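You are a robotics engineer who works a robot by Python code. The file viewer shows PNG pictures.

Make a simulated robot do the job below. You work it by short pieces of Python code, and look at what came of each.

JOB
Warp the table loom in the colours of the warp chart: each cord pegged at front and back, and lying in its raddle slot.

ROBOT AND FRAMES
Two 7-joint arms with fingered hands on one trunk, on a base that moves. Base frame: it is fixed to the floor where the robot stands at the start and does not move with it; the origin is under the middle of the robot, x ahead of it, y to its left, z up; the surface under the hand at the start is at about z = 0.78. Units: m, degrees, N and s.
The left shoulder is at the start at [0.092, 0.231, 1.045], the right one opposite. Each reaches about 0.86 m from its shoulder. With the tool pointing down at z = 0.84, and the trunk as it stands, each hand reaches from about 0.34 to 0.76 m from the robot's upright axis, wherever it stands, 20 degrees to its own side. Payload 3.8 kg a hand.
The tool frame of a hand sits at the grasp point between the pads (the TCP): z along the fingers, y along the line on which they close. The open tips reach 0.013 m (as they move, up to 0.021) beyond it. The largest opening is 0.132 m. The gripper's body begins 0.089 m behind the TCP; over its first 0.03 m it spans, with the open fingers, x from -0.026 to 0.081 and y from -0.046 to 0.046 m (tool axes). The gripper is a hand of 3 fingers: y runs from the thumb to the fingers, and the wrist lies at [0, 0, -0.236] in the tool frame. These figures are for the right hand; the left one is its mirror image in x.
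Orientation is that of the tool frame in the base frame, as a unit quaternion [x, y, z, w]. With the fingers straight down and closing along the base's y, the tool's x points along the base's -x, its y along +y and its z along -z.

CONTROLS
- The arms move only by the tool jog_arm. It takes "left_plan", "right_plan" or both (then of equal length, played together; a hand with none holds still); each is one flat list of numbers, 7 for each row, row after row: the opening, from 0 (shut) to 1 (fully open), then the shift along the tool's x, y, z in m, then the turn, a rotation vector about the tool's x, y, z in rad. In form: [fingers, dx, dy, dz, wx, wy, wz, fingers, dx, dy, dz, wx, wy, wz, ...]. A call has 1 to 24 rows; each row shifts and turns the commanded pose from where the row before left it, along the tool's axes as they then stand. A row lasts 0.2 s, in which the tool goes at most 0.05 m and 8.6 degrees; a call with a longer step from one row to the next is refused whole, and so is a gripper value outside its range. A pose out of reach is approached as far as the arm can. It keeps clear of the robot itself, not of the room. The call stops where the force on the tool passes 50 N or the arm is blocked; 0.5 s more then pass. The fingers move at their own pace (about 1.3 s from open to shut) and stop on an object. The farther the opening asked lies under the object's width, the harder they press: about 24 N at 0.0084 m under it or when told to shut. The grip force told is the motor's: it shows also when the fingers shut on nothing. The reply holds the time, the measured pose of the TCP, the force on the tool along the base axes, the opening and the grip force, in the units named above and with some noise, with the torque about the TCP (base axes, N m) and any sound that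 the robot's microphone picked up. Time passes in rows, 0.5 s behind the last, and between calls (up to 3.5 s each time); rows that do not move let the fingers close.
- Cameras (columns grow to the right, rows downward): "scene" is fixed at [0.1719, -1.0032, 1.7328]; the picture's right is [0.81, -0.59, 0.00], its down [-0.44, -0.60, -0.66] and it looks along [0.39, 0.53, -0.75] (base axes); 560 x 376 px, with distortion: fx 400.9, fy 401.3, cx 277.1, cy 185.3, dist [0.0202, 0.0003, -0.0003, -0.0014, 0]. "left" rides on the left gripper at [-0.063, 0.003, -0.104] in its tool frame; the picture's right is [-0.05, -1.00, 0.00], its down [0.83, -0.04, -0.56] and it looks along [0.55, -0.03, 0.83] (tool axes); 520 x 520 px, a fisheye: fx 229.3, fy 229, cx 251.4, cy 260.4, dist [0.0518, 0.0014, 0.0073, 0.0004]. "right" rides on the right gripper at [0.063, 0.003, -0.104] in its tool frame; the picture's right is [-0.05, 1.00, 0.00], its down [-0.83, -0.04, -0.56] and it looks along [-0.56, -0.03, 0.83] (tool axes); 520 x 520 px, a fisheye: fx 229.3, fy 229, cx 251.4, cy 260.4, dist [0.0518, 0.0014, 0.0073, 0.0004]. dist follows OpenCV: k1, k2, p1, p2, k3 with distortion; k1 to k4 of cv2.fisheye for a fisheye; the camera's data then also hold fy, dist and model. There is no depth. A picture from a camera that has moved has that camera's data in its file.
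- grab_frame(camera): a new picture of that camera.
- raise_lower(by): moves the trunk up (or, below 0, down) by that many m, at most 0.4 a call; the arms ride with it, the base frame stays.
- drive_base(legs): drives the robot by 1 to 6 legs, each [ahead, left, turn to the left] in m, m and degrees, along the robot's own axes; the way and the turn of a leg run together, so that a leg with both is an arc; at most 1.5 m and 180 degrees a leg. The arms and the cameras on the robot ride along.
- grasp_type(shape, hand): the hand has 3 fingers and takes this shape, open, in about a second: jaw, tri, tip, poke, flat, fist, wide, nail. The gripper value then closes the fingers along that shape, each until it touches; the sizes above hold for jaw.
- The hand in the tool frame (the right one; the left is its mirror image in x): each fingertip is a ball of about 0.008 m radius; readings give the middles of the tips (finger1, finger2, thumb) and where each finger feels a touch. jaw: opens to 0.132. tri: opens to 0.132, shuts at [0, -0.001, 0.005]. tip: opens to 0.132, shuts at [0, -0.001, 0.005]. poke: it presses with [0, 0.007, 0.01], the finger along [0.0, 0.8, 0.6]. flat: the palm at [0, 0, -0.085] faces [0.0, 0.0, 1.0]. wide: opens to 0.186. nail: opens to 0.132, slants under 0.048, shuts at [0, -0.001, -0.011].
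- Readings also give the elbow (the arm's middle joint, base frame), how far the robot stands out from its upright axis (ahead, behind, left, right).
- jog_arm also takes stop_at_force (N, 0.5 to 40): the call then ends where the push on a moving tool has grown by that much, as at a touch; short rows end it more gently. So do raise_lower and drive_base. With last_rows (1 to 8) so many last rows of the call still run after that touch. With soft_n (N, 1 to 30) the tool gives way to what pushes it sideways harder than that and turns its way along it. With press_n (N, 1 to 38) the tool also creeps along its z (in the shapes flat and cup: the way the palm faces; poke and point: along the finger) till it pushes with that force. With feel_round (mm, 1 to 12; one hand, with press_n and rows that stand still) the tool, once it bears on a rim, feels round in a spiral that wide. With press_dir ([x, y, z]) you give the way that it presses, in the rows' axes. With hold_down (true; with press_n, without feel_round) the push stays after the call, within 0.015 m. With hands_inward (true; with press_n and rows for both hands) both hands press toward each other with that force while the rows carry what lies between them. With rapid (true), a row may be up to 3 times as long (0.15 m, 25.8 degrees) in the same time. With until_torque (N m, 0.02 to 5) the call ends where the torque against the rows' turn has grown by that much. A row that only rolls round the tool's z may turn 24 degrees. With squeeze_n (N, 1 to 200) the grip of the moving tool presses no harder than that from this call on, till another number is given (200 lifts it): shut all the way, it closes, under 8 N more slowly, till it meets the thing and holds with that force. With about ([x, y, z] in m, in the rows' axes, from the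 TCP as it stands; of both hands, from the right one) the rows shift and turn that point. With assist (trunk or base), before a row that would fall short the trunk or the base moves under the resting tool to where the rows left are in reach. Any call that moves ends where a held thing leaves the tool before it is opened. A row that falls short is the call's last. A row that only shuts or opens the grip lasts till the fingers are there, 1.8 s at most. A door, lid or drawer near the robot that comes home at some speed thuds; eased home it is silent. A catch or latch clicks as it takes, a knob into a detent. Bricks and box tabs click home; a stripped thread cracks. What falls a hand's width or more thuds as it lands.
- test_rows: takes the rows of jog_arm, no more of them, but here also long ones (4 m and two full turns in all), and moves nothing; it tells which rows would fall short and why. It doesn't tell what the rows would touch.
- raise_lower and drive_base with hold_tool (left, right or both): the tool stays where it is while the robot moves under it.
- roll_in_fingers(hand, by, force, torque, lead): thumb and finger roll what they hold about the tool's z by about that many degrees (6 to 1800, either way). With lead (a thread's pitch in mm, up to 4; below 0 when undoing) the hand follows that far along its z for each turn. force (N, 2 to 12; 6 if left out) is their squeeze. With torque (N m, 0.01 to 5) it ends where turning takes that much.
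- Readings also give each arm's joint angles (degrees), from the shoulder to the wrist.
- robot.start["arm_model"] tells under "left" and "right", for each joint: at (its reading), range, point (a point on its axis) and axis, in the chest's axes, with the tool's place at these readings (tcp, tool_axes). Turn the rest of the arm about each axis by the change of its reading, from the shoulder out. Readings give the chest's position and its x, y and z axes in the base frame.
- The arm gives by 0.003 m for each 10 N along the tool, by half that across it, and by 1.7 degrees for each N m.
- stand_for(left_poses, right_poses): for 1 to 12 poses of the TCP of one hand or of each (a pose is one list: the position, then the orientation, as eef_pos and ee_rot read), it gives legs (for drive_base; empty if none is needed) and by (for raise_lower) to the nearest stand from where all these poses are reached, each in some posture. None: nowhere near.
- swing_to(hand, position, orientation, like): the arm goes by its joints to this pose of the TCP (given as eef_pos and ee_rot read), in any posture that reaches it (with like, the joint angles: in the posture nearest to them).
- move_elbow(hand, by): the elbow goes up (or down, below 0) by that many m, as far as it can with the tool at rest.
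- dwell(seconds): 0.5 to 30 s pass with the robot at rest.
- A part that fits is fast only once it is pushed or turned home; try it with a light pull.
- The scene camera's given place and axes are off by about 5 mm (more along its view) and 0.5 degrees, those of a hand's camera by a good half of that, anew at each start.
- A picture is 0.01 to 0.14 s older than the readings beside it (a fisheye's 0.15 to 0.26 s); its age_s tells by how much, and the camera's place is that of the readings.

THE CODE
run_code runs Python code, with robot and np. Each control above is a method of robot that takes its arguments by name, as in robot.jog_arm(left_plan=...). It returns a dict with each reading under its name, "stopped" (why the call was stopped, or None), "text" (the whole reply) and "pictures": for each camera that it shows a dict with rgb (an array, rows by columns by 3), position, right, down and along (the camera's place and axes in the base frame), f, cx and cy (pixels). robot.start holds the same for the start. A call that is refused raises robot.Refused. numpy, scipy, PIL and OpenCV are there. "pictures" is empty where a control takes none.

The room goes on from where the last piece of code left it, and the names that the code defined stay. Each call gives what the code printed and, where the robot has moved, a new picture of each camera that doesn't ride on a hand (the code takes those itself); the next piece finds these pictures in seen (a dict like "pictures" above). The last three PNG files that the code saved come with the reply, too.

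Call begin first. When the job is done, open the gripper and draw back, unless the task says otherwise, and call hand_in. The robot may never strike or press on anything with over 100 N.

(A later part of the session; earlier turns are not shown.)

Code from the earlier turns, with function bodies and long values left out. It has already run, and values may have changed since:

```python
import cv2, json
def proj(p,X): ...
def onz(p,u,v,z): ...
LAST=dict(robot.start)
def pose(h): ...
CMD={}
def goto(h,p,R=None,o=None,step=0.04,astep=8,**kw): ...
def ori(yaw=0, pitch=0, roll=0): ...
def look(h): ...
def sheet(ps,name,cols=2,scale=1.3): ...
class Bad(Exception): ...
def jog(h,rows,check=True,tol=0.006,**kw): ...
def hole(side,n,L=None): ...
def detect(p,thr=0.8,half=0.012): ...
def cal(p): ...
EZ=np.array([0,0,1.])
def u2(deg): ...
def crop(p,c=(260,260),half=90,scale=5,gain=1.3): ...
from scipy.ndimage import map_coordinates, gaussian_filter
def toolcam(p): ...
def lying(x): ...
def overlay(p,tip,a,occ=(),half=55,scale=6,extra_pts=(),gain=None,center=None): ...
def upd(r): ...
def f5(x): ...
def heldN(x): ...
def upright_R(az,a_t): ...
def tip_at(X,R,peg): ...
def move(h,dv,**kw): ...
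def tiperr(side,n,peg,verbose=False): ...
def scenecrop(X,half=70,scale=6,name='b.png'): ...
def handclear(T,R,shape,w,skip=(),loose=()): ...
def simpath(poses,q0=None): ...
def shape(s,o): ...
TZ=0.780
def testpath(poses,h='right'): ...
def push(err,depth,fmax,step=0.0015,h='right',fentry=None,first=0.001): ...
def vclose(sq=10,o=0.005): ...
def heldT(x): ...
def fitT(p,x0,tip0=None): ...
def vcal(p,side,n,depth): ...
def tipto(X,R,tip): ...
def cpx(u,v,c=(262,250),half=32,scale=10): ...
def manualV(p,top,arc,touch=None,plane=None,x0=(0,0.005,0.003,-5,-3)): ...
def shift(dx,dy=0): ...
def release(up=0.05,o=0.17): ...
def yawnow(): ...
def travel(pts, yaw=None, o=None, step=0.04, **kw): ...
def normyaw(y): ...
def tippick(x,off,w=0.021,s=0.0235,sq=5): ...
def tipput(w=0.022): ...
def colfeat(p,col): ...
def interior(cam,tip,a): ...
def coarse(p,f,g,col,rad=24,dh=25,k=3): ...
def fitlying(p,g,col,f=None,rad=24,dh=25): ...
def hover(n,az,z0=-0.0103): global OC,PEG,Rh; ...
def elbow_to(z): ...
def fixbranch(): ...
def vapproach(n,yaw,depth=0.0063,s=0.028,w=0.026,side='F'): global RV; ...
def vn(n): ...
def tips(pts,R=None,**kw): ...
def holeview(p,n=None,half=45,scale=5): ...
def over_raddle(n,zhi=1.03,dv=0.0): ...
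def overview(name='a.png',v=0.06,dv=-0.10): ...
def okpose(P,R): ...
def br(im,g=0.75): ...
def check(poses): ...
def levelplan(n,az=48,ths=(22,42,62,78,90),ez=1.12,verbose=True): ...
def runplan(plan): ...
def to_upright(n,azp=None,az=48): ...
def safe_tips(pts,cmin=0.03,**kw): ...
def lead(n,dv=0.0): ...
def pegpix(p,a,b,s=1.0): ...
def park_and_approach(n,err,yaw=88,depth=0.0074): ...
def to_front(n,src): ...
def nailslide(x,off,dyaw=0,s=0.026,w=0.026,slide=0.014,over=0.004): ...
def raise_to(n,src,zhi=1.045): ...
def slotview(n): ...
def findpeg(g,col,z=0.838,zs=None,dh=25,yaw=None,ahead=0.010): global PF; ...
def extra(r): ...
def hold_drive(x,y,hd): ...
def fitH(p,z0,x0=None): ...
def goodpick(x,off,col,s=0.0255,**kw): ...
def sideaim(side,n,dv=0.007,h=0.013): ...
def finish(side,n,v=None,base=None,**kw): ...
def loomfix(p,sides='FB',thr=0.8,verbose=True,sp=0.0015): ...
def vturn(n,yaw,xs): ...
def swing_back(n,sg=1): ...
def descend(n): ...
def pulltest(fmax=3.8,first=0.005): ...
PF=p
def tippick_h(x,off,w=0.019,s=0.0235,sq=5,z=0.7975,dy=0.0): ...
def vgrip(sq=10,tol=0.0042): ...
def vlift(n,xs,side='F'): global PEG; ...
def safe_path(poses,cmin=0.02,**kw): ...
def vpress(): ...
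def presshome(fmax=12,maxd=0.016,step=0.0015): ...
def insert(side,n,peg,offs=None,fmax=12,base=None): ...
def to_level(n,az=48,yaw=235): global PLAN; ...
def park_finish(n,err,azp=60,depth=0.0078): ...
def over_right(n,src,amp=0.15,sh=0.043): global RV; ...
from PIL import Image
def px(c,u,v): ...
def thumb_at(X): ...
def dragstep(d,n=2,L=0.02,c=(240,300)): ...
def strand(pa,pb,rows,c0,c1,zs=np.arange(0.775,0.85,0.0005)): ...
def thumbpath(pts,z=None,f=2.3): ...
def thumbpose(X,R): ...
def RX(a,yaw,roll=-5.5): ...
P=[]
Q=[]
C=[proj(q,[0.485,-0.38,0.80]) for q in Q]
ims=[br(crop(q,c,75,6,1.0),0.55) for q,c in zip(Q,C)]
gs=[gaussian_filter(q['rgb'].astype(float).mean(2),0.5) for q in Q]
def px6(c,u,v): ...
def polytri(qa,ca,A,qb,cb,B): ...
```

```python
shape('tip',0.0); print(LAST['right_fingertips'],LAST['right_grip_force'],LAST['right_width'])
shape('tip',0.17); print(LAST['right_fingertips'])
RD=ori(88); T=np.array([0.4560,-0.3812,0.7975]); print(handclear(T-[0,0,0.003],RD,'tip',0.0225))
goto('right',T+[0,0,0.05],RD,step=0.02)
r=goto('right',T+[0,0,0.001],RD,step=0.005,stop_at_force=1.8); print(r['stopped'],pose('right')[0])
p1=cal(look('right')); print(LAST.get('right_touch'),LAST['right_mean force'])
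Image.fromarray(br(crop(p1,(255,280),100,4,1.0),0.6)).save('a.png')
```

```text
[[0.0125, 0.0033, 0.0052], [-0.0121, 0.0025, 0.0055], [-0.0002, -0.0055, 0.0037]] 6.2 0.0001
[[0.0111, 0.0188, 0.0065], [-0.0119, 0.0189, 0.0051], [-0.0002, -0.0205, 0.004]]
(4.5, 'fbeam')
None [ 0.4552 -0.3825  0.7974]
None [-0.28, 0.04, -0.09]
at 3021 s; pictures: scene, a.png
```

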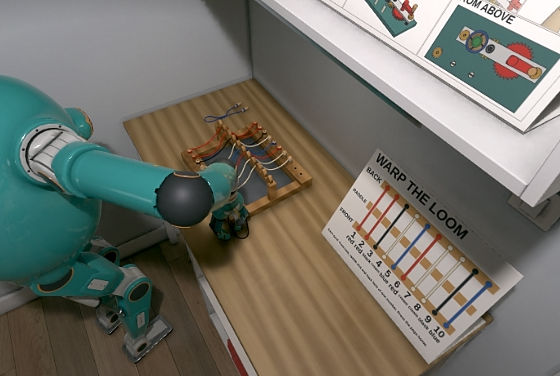

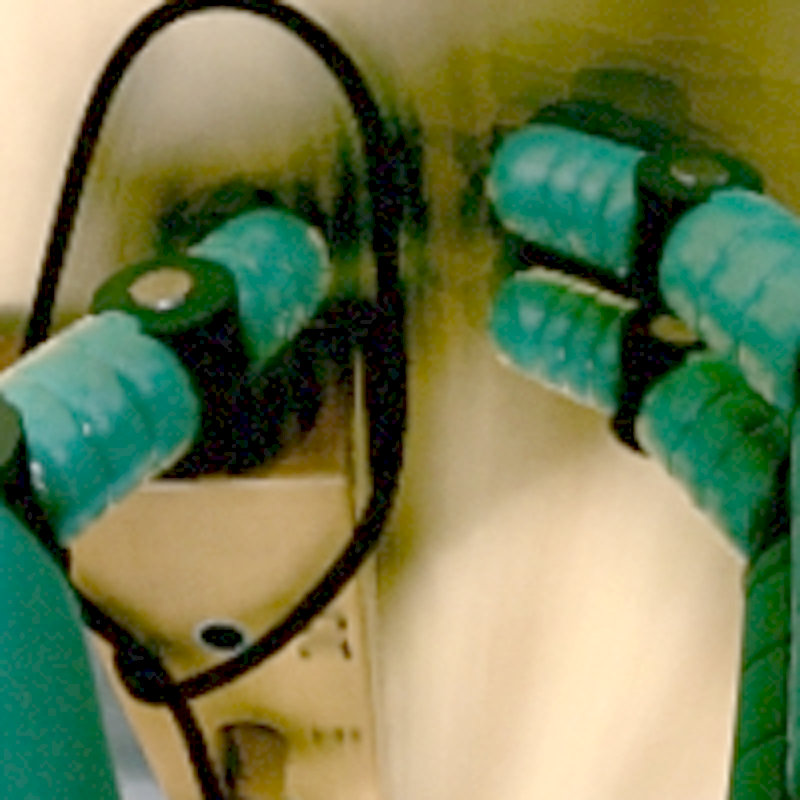

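```python
jog('right',[[0.0,0,0,0,0,0,0]]*4,squeeze_n=6)
p1=cal(look('right')); print(LAST['right_fingertips'],LAST.get('right_touch'),LAST['right_grip_force'])
r=goto('right',[0.455,-0.386,0.835],RD,step=0.005,stop_at_force=2.0); print(r['stopped'])
p2=cal(look('right')); print(LAST['right_fingertips'],LAST['right_mean force'])
sheet([br(crop(q,(255,280),100,4,1.0),0.6) for q in (p1,p2)],'a.png',scale=1.0); scenecrop([0.48,-0.38,0.82],45,8)
```

```text
[[0.0124, 0.0019, 0.0064], [-0.0124, 0.002, 0.0058], [0.0004, -0.0042, 0.0051]] None 6.0
None
[[0.0124, 0.0019, 0.0064], [-0.0124, 0.002, 0.0058], [0.0004, -0.0042, 0.0051]] [-0.05, 0.04, -0.22]
at 3026 s; pictures: scene, a.png, b.png
```

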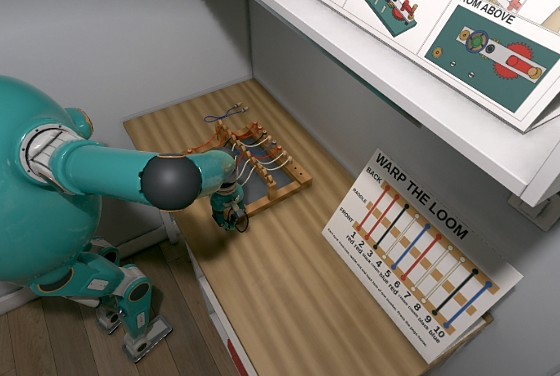

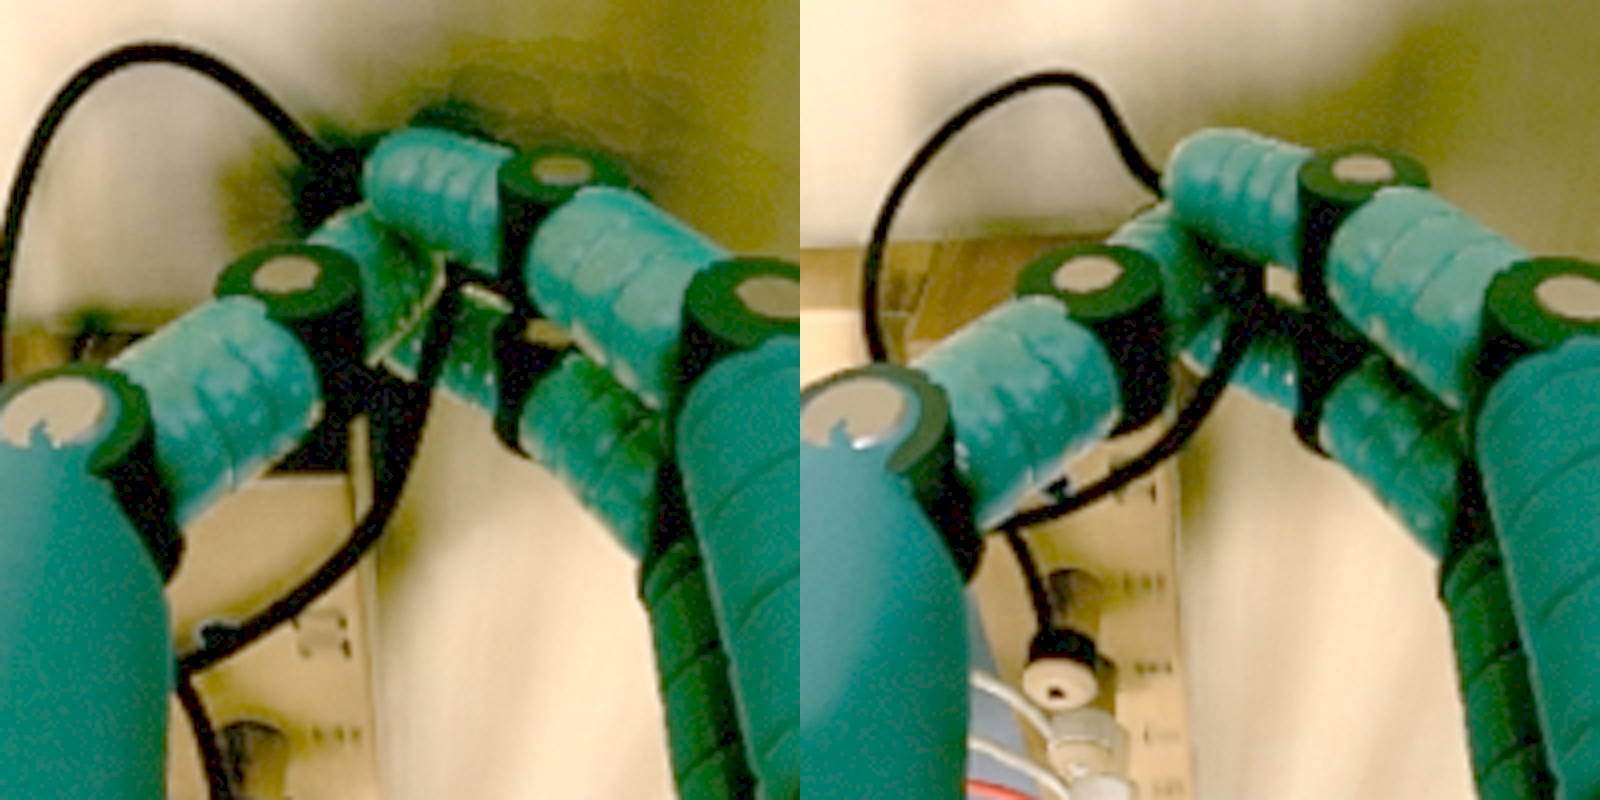

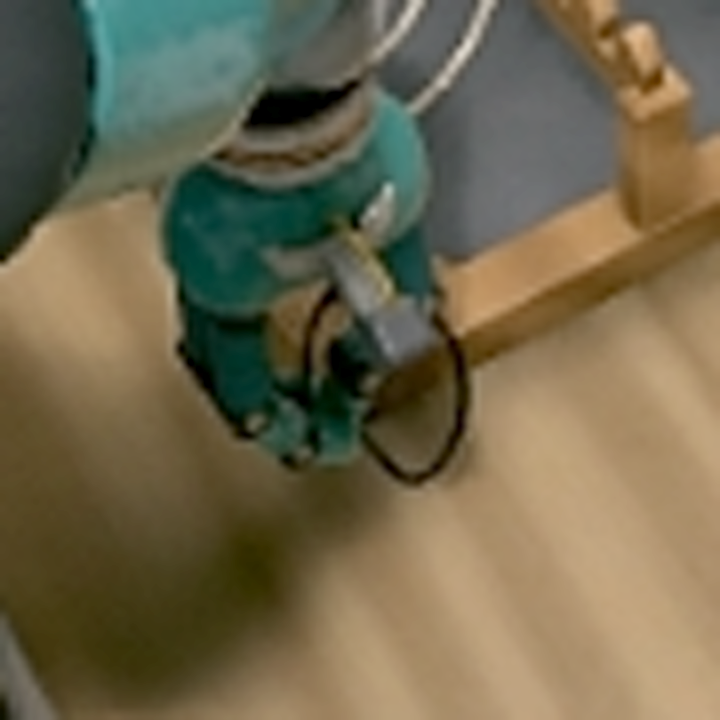

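```python
ims=[]
for X in ([0.485,-0.372,0.885],[0.515,-0.35,0.92],[0.52,-0.35,0.975]):
    r=goto('right',X,RD,step=0.005,stop_at_force=2.0)
    p=cal(look('right')); print(r['stopped'],pose('right')[0],LAST['right_fingertips'],LAST['right_mean force']); ims.append(br(crop(p,(255,255),100,3,1.0),0.6))
    if r['stopped']: break
sheet(ims,'a.png',cols=3,scale=1.0); scenecrop([0.51,-0.35,0.87],55,7)
```

```text
None [ 0.4842 -0.3717  0.8861] [[0.0124, 0.0019, 0.0064], [-0.0124, 0.002, 0.0058], [0.0004, -0.0042, 0.0051]] [-0.14, 0.12, 0.08]
None [ 0.516  -0.3516  0.9211] [[0.0124, 0.0019, 0.0064], [-0.0124, 0.002, 0.0058], [0.0004, -0.0042, 0.0051]] [0.06, 0.07, 0.14]
None [ 0.5215 -0.3495  0.9766] [[0.0124, 0.0019, 0.0064], [-0.0124, 0.002, 0.0058], [0.0004, -0.0042, 0.0051]] [0.03, 0.26, -0.06]
at 3037 s; pictures: scene, a.png, b.png
```

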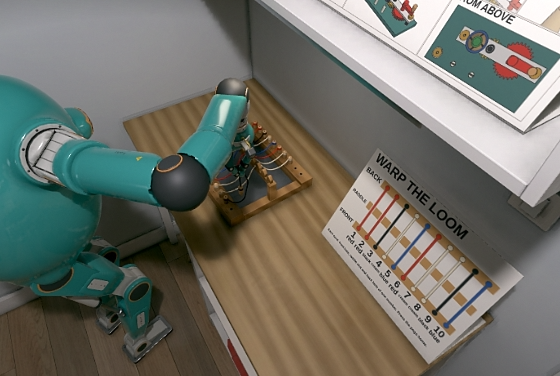

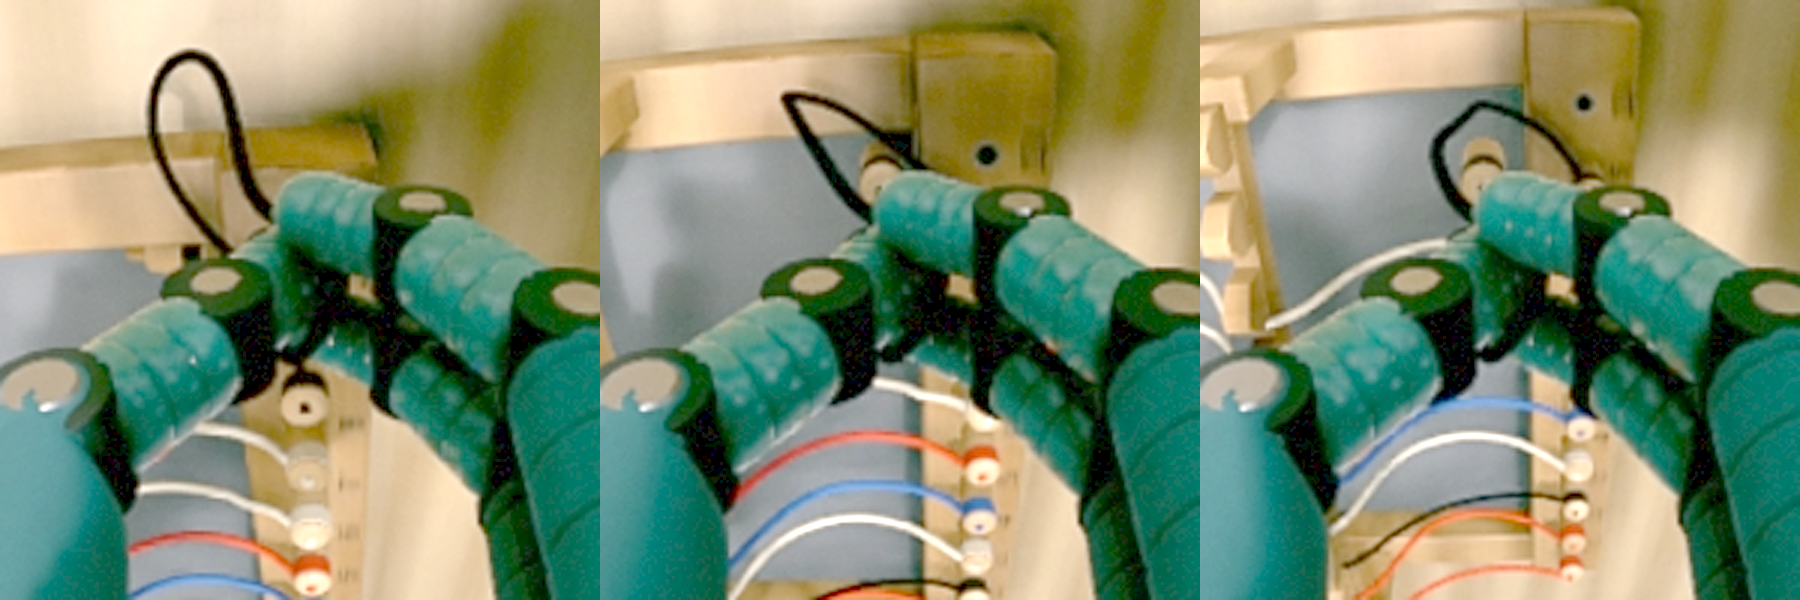

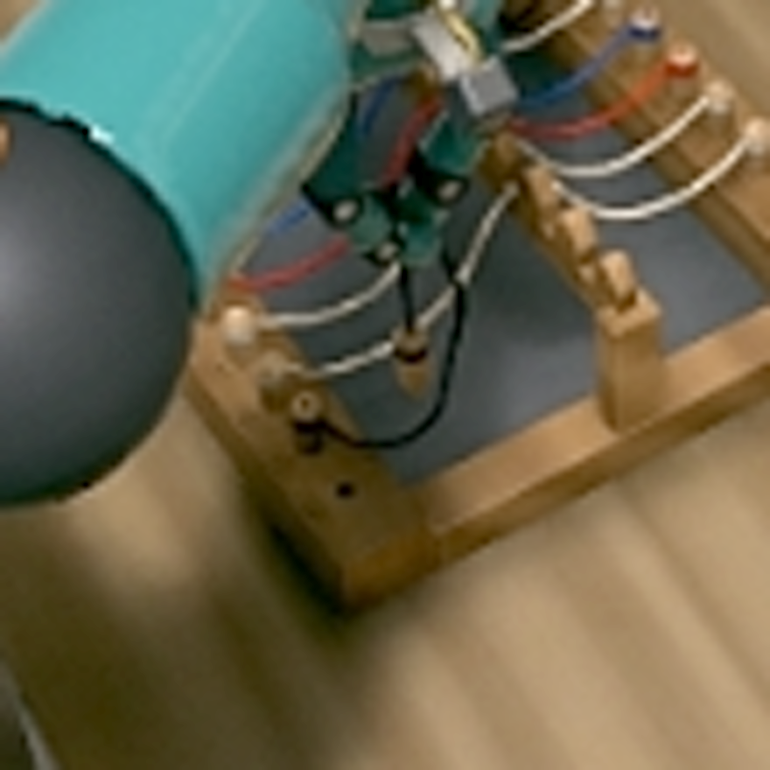

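```python
ims=[]
plan=[([0.49,-0.42,0.965],RD),([0.425,-0.46,0.925],RD),([0.43,-0.47,0.885],RD),([0.465,-0.47,0.845],RD),([0.505,-0.468,0.815],RD),([0.52,-0.465,0.803],RD)]
check(plan)
for i,(X,R) in enumerate(plan):
    r=goto('right',X,R,step=0.005,stop_at_force=2.0)
    p=cal(look('right')); print(r['stopped'],pose('right')[0],LAST['right_mean force']); ims.append(br(crop(p,(280,240),130,2,1.0),0.6))
    if r['stopped']: break
sheet(ims,'a.png',cols=3,scale=1.0); scenecrop([0.49,-0.42,0.82],55,7)
```

```text
every row is in reach
[ 0.49  -0.42   0.965] [ 37. 132. -41. 122. -61.  59.  29.] 0.0 (0.085, 'shelf/fore')
[ 0.425 -0.46   0.925] [ 39. 140. -60. 131. -62.  43.  20.] 0.0 (0.114, 'shelf/fore')
[ 0.43  -0.47   0.885] [ 34. 134. -61. 128. -68.  39.  23.] 0.0 (0.092, 'table/tip')
[ 0.465 -0.47   0.845] [ 29. 123. -55. 121. -75.  42.  29.] 0.0 (0.052, 'table/tip')
[ 0.505 -0.468  0.815] [ 29. 112. -50. 112. -81.  49.  32.] 0.0 (0.022, 'table/tip')
[ 0.52  -0.465  0.803] [ 30. 107. -48. 109. -83.  52.  32.] 0.0 (0.01, 'table/tip')
None [ 0.4917 -0.4182  0.9681] [0.14, 0.26, 0.11]
None [ 0.4276 -0.4594  0.9282] [0.22, 0.14, -0.24]
None [ 0.4313 -0.4689  0.8872] [-0.22, 0.13, -0.1]
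None [ 0.4666 -0.4691  0.8478] [0.22, -0.21, -0.16]
None [ 0.5058 -0.4665  0.8178] [-0.33, -0.49, 0.3]
None [ 0.5217 -0.4649  0.8063] [-0.18, 0.02, 0.02]
at 3061 s; pictures: scene, a.png, b.png
```

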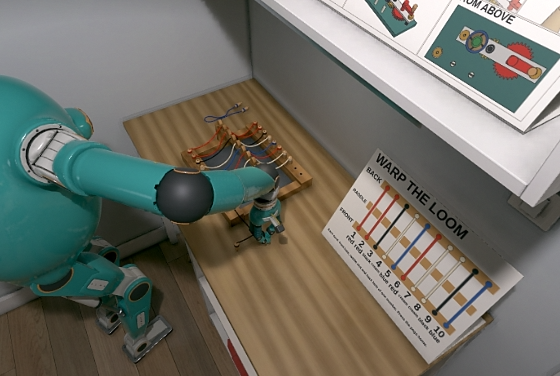

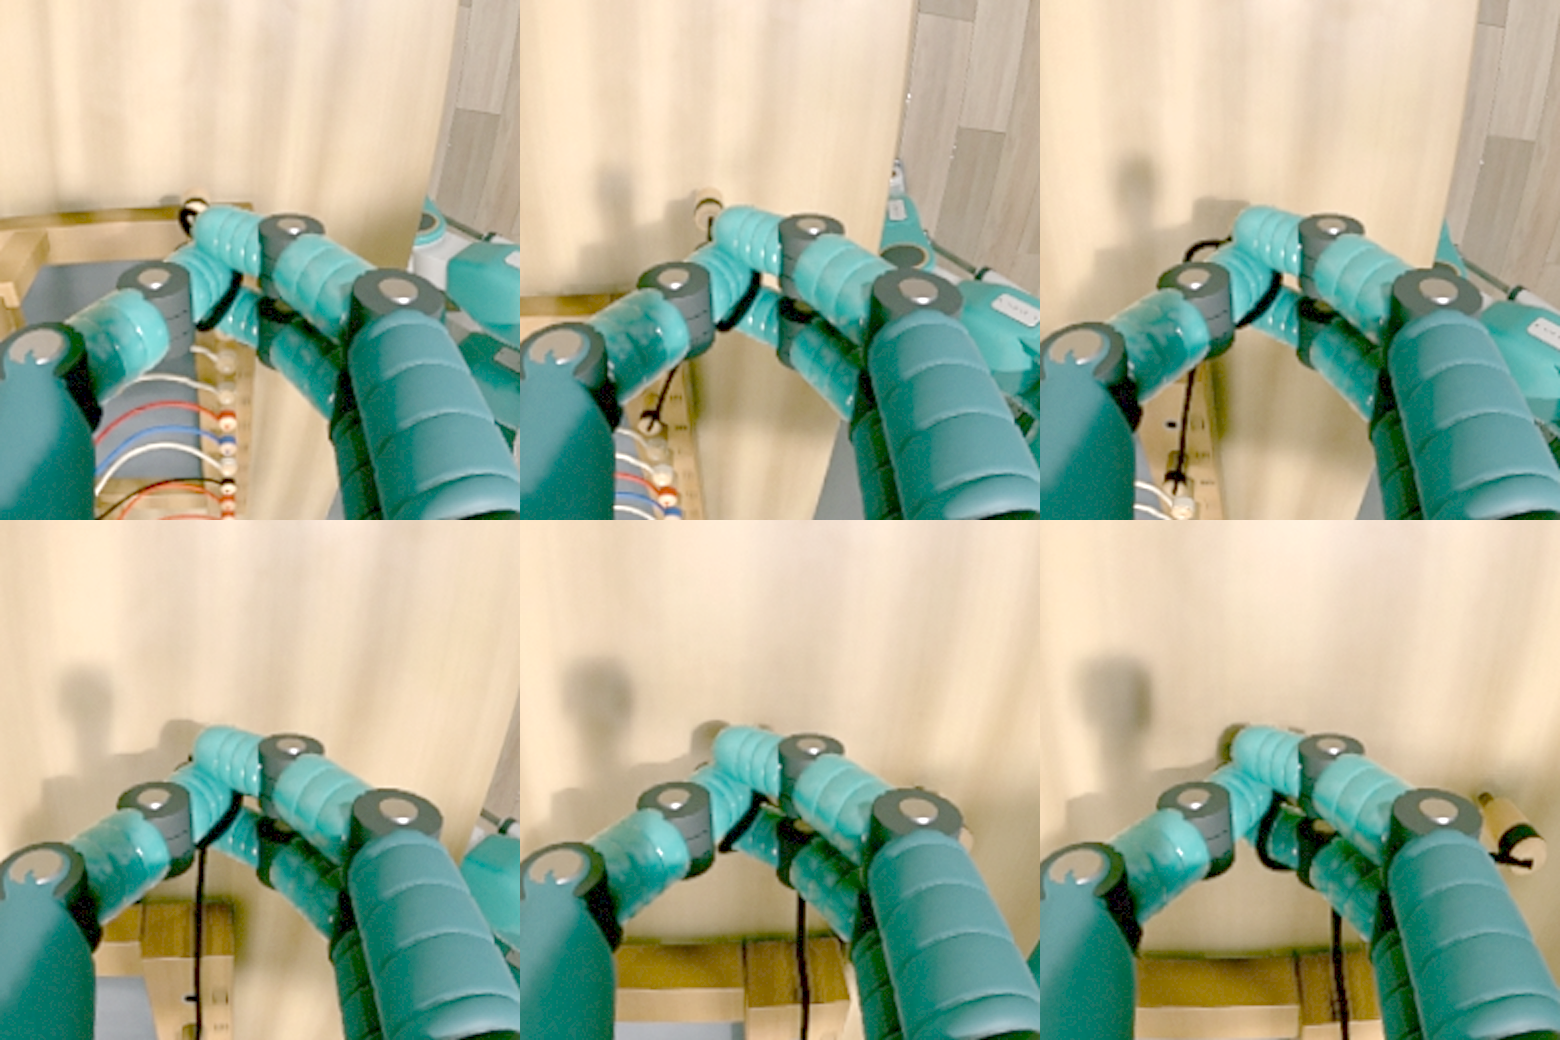

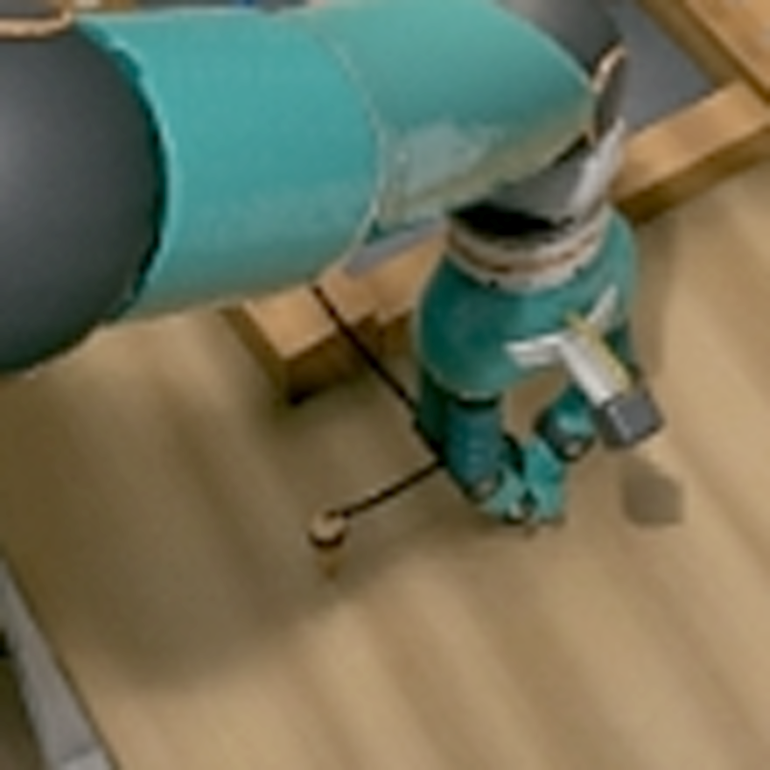

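```python
r=goto('right',[0.538,-0.463,0.799],RD,step=0.004,stop_at_force=2.0); print(r['stopped'])
p1=cal(look('right'))
jog('right',[[0.25,0,0,0,0,0,0]]*3)
p2=cal(look('right'))
move('right',[0,0,0.06],step=0.01)
p3=cal(look('right'))
sheet([br(crop(q,(310,260),150,2,1.0),0.6) for q in (p1,p2,p3)],'a.png',cols=3,scale=1.0); scenecrop([0.49,-0.42,0.82],55,7)
```

```text
None
at 3071 s; pictures: scene, a.png, b.png
```

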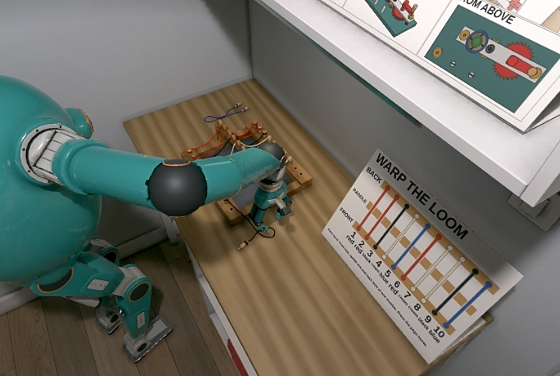

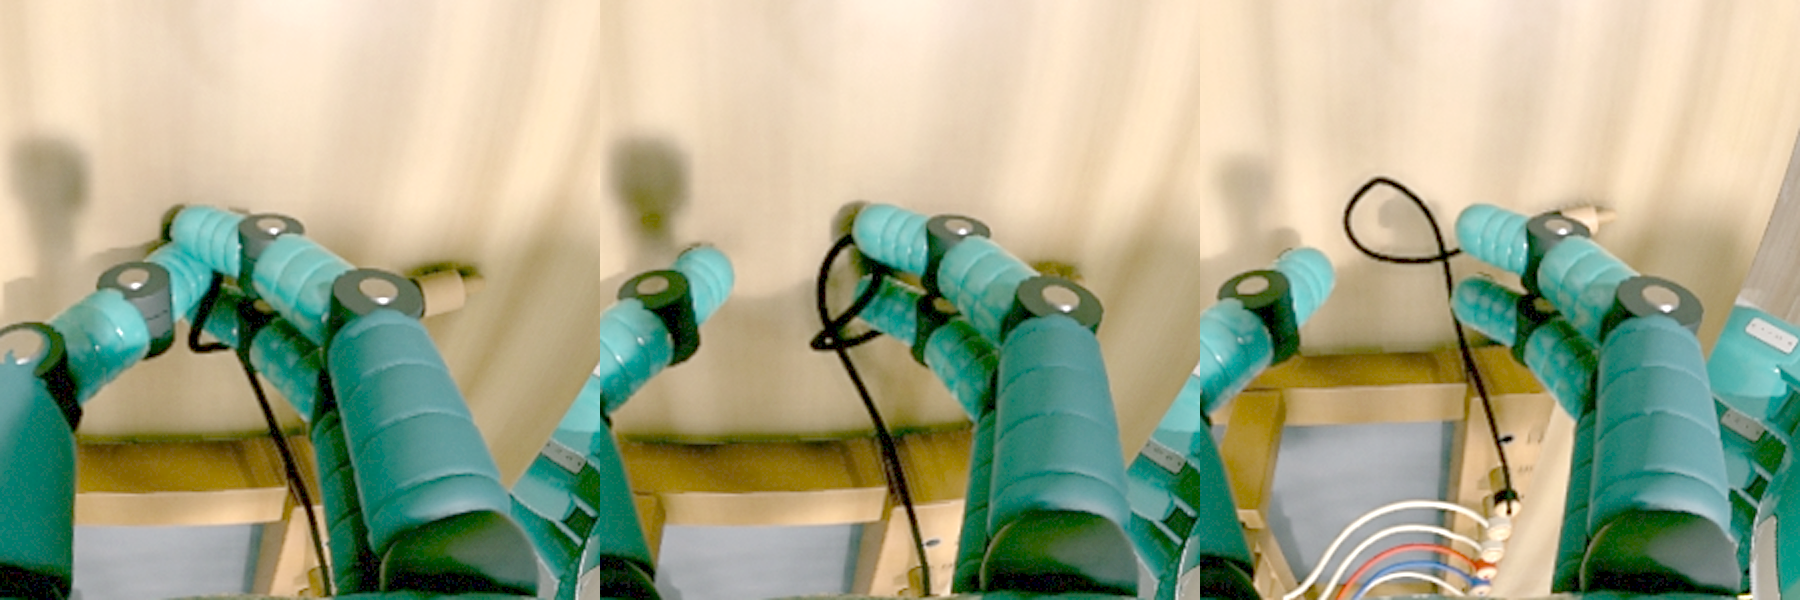

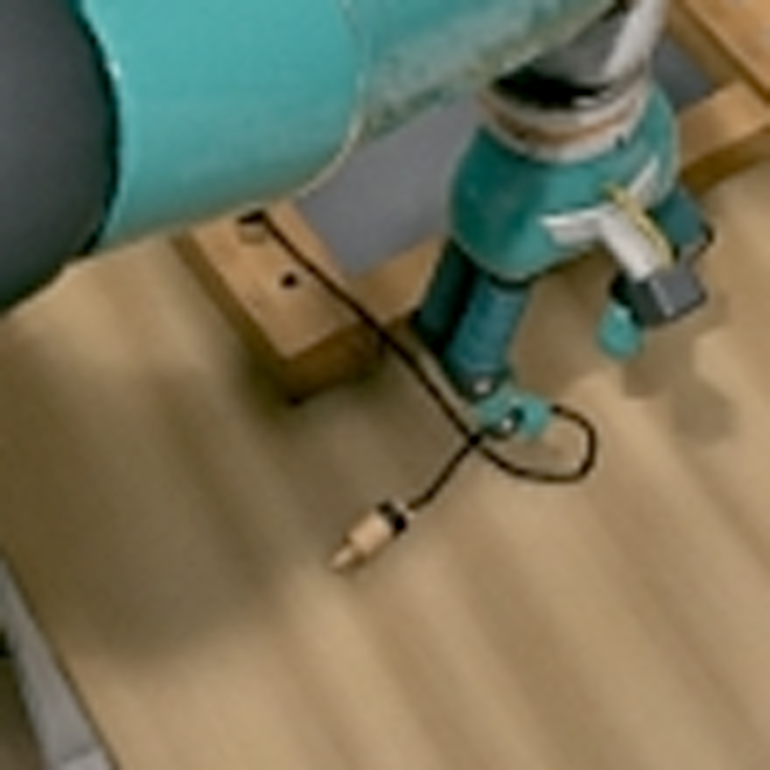

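```python
c=np.array([310,260]); uv=(c[0]-150+(1580-1200)/2, c[1]-150+217/2); X=onz(p3,*uv,TZ+0.007); uv2=(c[0]-150+(1614-1200)/2, c[1]-150+213/2); X2=onz(p3,*uv2,TZ+0.007); print(X,X2)
goto('right',[0.48,-0.465,0.88]); shape('nail',0.18)
hd=np.degrees(np.arctan2(*(X2-X)[[1,0]]))%360; print(hd)
x,off,im=findpeg([X[0]+0.004,X[1],hd],'black',z=0.825,dh=25)
sheet([im,cv2.resize(br(PF['rgb']),(450,450))],'a.png')
```

```text
[ 0.4534 -0.4424  0.787 ] [ 0.4363 -0.4437  0.787 ]
184.56811415732557
peg [  0.4561  -0.44   187.0601] score 1.42 1.75
at 3081 s; pictures: scene, a.png
```

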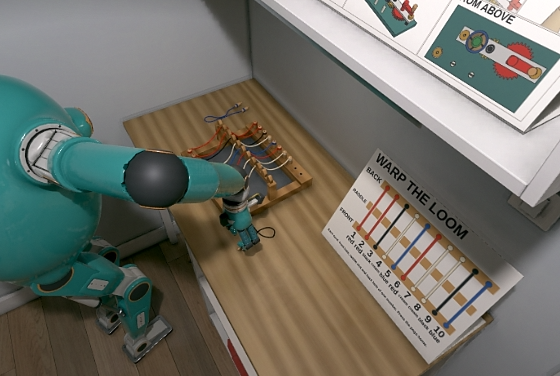

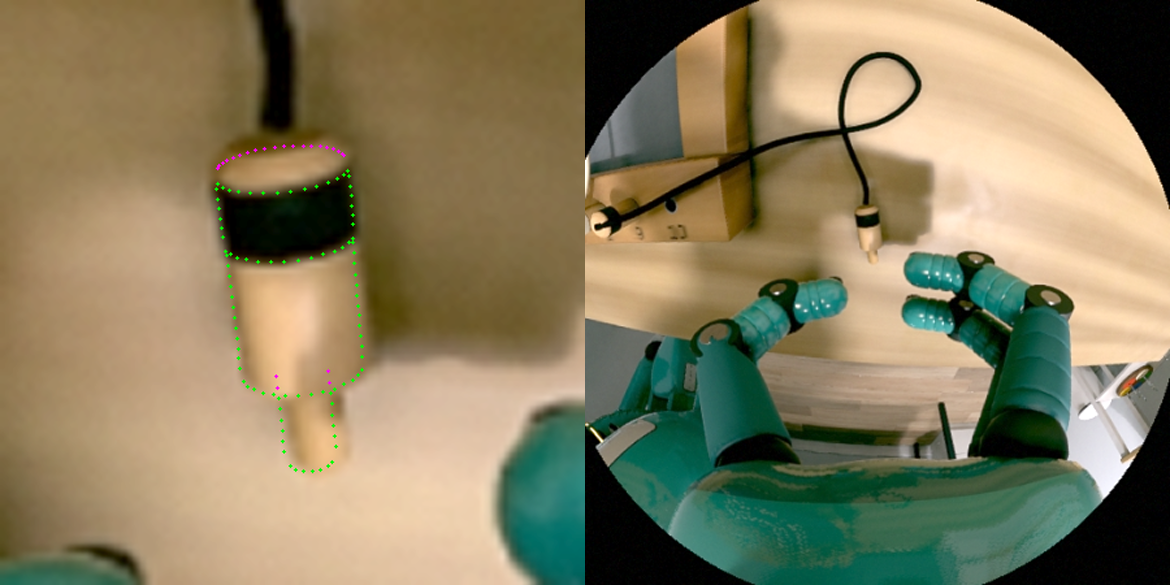

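```python
tip,a=lying(x); c=handclear(np.r_[(tip-0.0255*a)[:2],TZ-0.003],ori(x[2]),'nail',0.024); print(c)
if c[0]<3: raise Bad('tight')
ims0=goodpick(x,off,'black')
sheet(ims0,'a.png',cols=1,scale=1.5)
```

```text
(6.3, 'fbeam')
touch at 0.7765 [[0.0155, 0.0169, -0.0026], None, None]
[[0.0121, 0.0116, -0.0115], [-0.0126, 0.0117, -0.0106], [0.0001, -0.0149, -0.0131]] [[0.009, 0.0078, -0.0092], [-0.0108, 0.007, -0.0078], [-0.0013, -0.0076, -0.011]] 6.1
[[0.0121, 0.0116, -0.0115], [-0.0127, 0.0109, -0.0119], [-0.0002, -0.0153, -0.0119]] [[0.0079, 0.0066, -0.0107], [-0.0105, 0.0047, -0.0097], [-0.0008, -0.0078, -0.0117]] 4.0 0.0105
in hand [ -0.5  -1.3 -10.2] [-4.4  0.6] score 1.54
at 3087 s; pictures: scene, a.png
```

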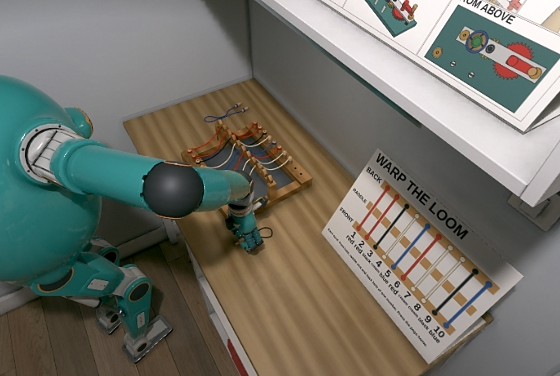

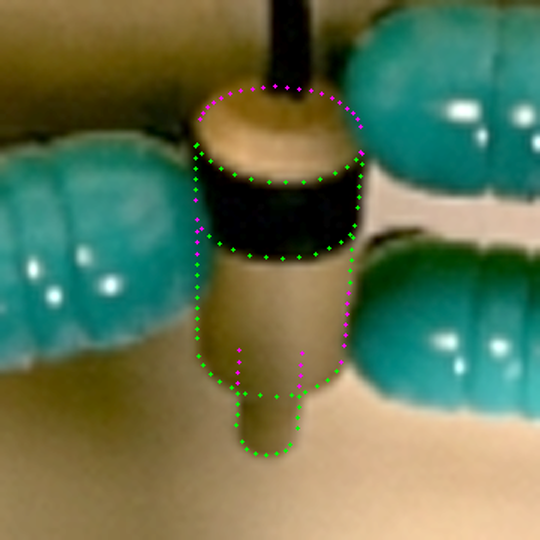

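```python
travel([[0.45,-0.435,0.88],[0.45,-0.36,0.905]],235,step=0.02)
print(LAST.get('right_touch'),LAST['right_grip_force'])
to_level(10)
print(LAST.get('right_touch'),LAST['right_grip_force'])
PEG=heldN([0,-0.001,-0.0103,-3,0]); Rh=upright_R(48,PEG[1])
goto('right',tip_at(hole('F',10)+0.042*EZ,Rh,PEG),Rh,step=0.02)
p=look('right'); xh,q,OC=fitH(p,-0.0103); PEG=heldN(xh); im0=overlay(q,*PEG,OC,half=45,scale=4)
Rh=upright_R(48,PEG[1]); print(handclear(tip_at(hole('F',10)-0.003*EZ,Rh,PEG),Rh,'nail',0.02))
goto('right',tip_at(hole('F',10)+0.010*EZ,Rh,PEG),Rh,step=0.012,stop_at_force=3)
err,p=tiperr('F',10,PEG,verbose=True)
sheet([im0,overlay(toolcam(p),*PEG,OC,half=45,scale=4,extra_pts=p['holes_t']),cv2.resize(crop(p,(255,290),135,1,1.2),(360,360))],'a.png',cols=3,scale=1.4)
```

```text
[[0.0083, 0.0052, -0.0101], [-0.0106, 0.0051, -0.0101], [-0.0013, -0.0079, -0.0118]] 4.3
ez 1.17 [[29.0, 128.0, -47.0, 138.0, -90.0, 22.0, -86.0], [20.0, 131.0, -59.0, 136.0, -100.0, -17.0, -87.0], [10.0, 122.0, -63.0, 128.0, -109.0, -45.0, -91.0], [7.0, 111.0, -65.0, 121.0, -111.0, -61.0, -94.0], [9.0, 100.0, -68.0, 114.0, -114.0, -71.0, -96.0]]
right p [ 0.4883 -0.3353  0.8837] z [0.67  0.742 0.   ] y [ 0.742 -0.67   0.   ] F [-0.1, 0.6, 0.1] w 0.0093 g 3.5 q [9.1, 100.2, -68.0, 113.7, -114.0, -71.1, -96.3] elb [0.2728, -0.5757, 1.1716]
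[[0.0091, 0.0071, -0.01], [-0.0108, 0.0051, -0.0103], [-0.0013, -0.0076, -0.01]] 3.5
in hand [ -0.6  -0.7 -10.1] [-5.8 -0.2] score 1.66
(5.7, 'fbeam')
holes ['F10'] d mm [-0.1  0.9  0.5] deg [ 0.  0. -0.] rms px 0.02
tip-hole mm [ 1.1  1.1 10.1] axis [-0.001  0.003 -1.   ] ['F10']
at 3103 s; pictures: scene, a.png
```

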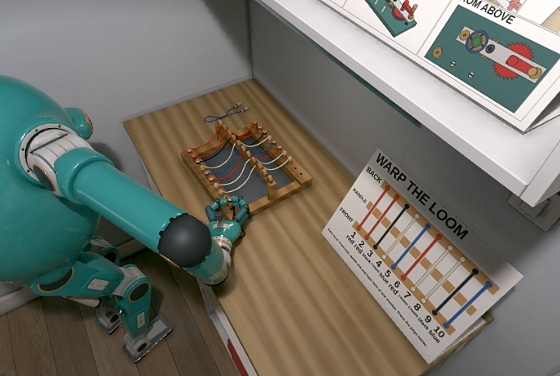

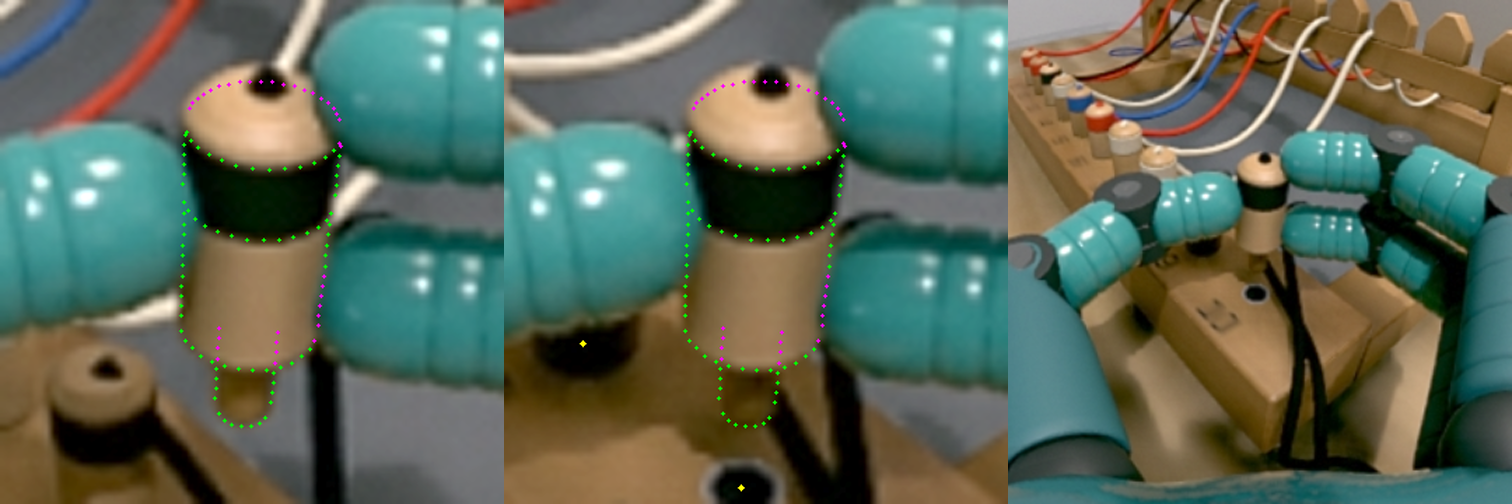

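```python
def rel_hole(p,n,h,side='F'):
    # hole offset from the pin, given the pin's true height h over the beam
    pc=cal(p); D=[d for d in detect(pc,0.8,half=0.0095) if d[0]==side and d[1]==n] or [d for d in detect(pc,0.8,half=0.013) if d[0]==side and d[1]==n]
    if not D: return None
    tipw=p['tcp'][0]+p['tcp'][1].apply(PEG[0]); H=onz(pc,*D[0][2],tipw[2]-h)
    return tipw-H
off6=-0.008*u2(48)
move('right',[off6[0]-err[0],off6[1]-err[1],-0.005],step=0.003,stop_at_force=2)
z5=CMD['right'][0][2]; log=[]
for k in range(16):
    move('right',[0,0,-0.0007]); upd(robot.dwell(seconds=0.5)); F=LAST['right_mean force']; log.append((round((z5-CMD['right'][0][2])*1000,1),round(pose('right')[0][2],4),F[2]))
    if F[2]>1.0: break
print(log)
pt=look('right'); zc=CMD['right'][0][2]; print(rel_hole(pt,10,0.0), tiperr('F',10,PEG)[0])
Image.fromarray(crop(pt,(255,270),60,6,1.2)).save('a.png')
```

```text
[(np.float64(0.7), np.float64(0.8523), -0.06), (np.float64(1.4), np.float64(0.852), -0.04), (np.float64(2.1), np.float64(0.8516), -0.01), (np.float64(2.8), np.float64(0.8516), -0.22), (np.float64(3.5), np.float64(0.8501), -0.3), (np.float64(4.2), np.float64(0.8501), -0.02), (np.float64(4.9), np.float64(0.8485), -0.14), (np.float64(5.6), np.float64(0.8475), 0.41), (np.float64(6.3), np.float64(0.8472), 2.47)]
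no holes seen
tip-hole mm [-7.3 -6.9 -0.6] axis [-0.001  0.003 -1.   ] []
None [-0.0073 -0.0069 -0.0006]
at 3113 s; pictures: scene, a.png
```

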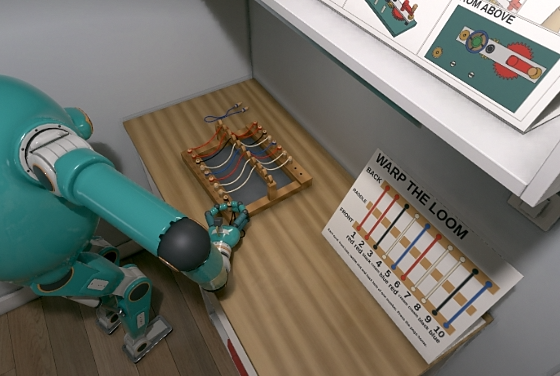

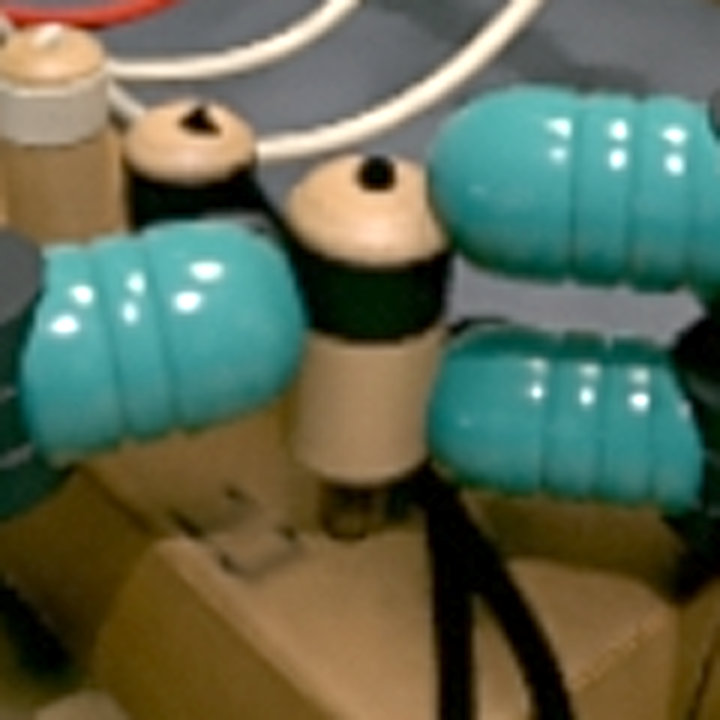

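```python
ZS=0.8477   # TCP height at which the pin touches the beam
move('right',[0,0,0.0058],step=0.003); move('right',[0.006,0.006,0],step=0.003)
p=look('right'); xh,q,OC=fitH(p,-0.0103); PEG=heldN(xh)
def aim1(n,h=0.0045,it=4):
    for k in range(it):
        p=look('right'); hh=p['tcp'][0][2]-ZS; e=rel_hole(p,n,hh); print('h %.1f'%(hh*1000),None if e is None else (e*1000).round(1),'cmd-pose',((CMD['right'][0]-p['tcp'][0])*1000).round(1))
        if e is None: move('right',[0,0,0.0015]); continue
        if np.hypot(*e[:2])<0.0006: return e,p
        move('right',[-0.85*e[0],-0.85*e[1],0])
    raise Bad('aim')
e,p=aim1(10)
sheet([overlay(toolcam(p),*PEG,OC,half=45,scale=5),crop(p,(255,280),45,5,1.2)],'a.png',scale=1.2)
```

```text
in hand [ -0.5  -0.9 -10.1] [-6.8 -0.9] score 1.54
h 4.7 None cmd-pose [ 3.2  0.  -0.1]
h 5.5 None cmd-pose [ 1.  -0.1  0.6]
h 7.6 [-2.4  0.3  7.6] cmd-pose [ 1.6 -0.8  0. ]
h 7.1 [0.7 0.3 7.1] cmd-pose [ 1.  -0.5  0.5]
Traceback (most recent call last):
  File "code291", line 11, in <module>
    e,p=aim1(10)
        ~~~~^^^^
  File "code291", line 10, in aim1
    raise Bad('aim')
Bad: aim
at 3119 s; pictures: scene
```

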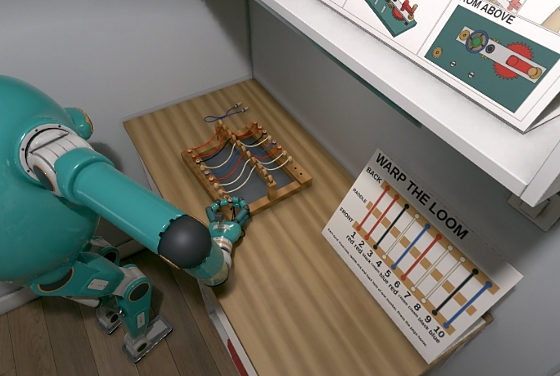

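```python
def pinw(): 
    upd(robot.dwell(seconds=0.5)); P_,R_=pose('right'); return P_+R_.apply(PEG[0])
Hs=[]
for k in range(3):
    p=look('right'); hh=p['tcp'][0][2]-ZS; e=rel_hole(p,10,hh); tw=p['tcp'][0]+p['tcp'][1].apply(PEG[0])
    print(None if e is None else (e*1000).round(1),tw.round(4))
    if e is not None: Hs.append(tw-e)
HP=np.mean(Hs,0); print(np.round(Hs,4),hole('F',10))
def servo(HP,h,tol=0.0005,it=5):
    for k in range(it):
        e=0.5*(pinw()+pinw())-HP; print('  e',(e*1000).round(1))
        if np.hypot(*e[:2])<tol and abs(e[2]-h)<0.0009: break
        move('right',[-0.7*e[0],-0.7*e[1],0.9*(h-e[2])],step=0.003)
    return e
e=servo(HP,0.002)
p=look('right')
sheet([overlay(toolcam(p),*PEG,OC,half=45,scale=5),crop(p,(255,280),45,5,1.2)],'a.png',scale=1.2)
```

```text
[0.5 0.3 7.1] [ 0.4874 -0.3357  0.8282]
[0.7 0.4 7.1] [ 0.4874 -0.3358  0.8282]
[0.7 0.4 7.1] [ 0.4875 -0.3359  0.8282]
[[ 0.487  -0.3361  0.8211]
 [ 0.4868 -0.3363  0.8211]
 [ 0.4868 -0.3363  0.8211]] [ 0.4876 -0.3353  0.8211]
  e [0.6 0.3 7.1]
  e [1.4 0.4 2.6]
  e [-0.4 -0.5  3.9]
  e [-0.6 -1.4  1. ]
  e [0.  0.4 2. ]
at 3129 s; pictures: scene, a.png
```

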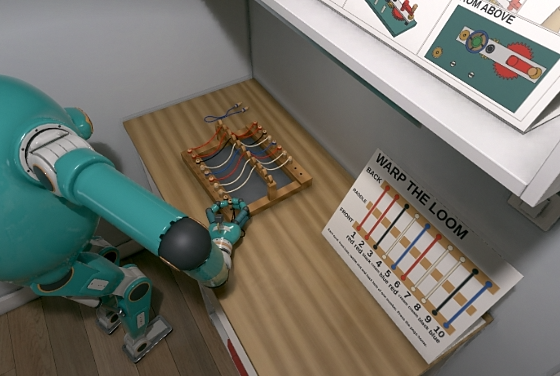

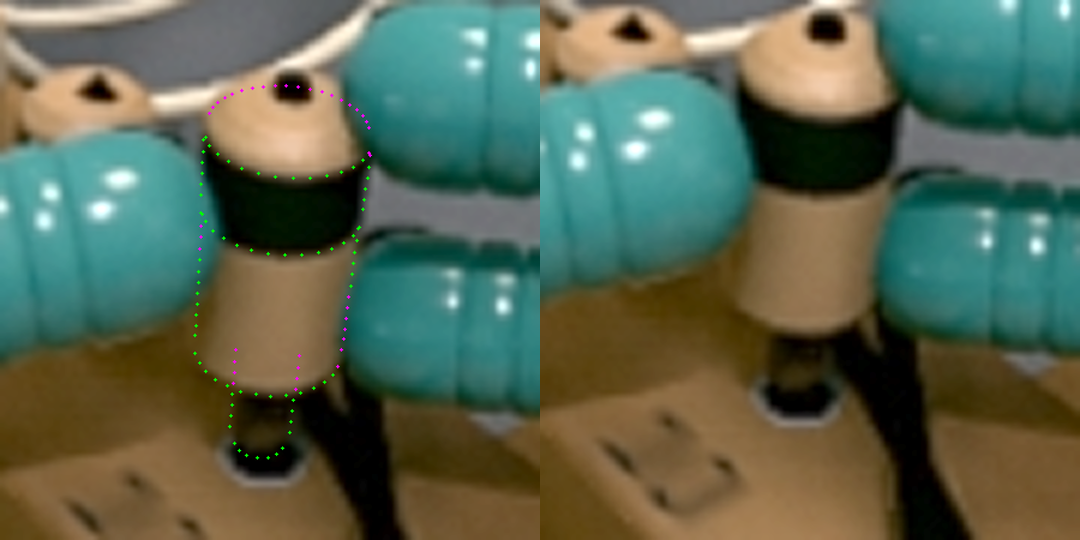

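```python
def parkin(HP,depth=0.0072):
    log=[]
    for k in range(16):
        e=pinw()-HP; F=LAST['right_mean force']; log.append('%s F%s'%((e*1000).round(1),np.round(F,1)))
        if -e[2]>depth-0.0006: res='in'; break
        if F[2]>(2.2 if -e[2]<0.003 else 4.5): res='force'; break
        lat=-0.5*e[:2] if (e[2]>-0.001 and np.hypot(*e[:2])>0.0005) else np.zeros(2)
        move('right',[lat[0],lat[1],-min(0.0013,depth+e[2])],stop_at_force=3)
    print(res); print('\n'.join(log)); return res,e
res,e=parkin(HP)
p=look('right'); print(LAST['right_fingertips'],LAST['right_grip_force'])
sheet([overlay(toolcam(p),*PEG,OC,half=45,scale=5),crop(p,(255,280),45,5,1.2)],'a.png',scale=1.2)
```

```text
in
[-0.   0.4  2. ] F[-0.  -0.   0.3]
[0.3 0.4 0.4] F[-0.2  0.3 -0.3]
[ 1.2 -0.1 -0.8] F[-0.2 -0.1 -0. ]
[ 0.7  0.  -0.9] F[ 0.3 -0.3  0.8]
[-0.6  1.3 -2.8] F[ 0.7 -1.3  0.6]
[ 0.6  1.1 -4. ] F[ 0.8 -0.7  2.3]
[-1.8  0.1 -5.8] F[ 0.6 -0.5  2.3]
[-0.7  2.  -6.9] F[ 0.6 -0.4  3.6]
[[0.0127, 0.0107, -0.0102], [-0.0122, 0.011, -0.0096], [-0.0001, -0.0153, -0.0119]] 5.6
at 3137 s; pictures: scene, a.png
```

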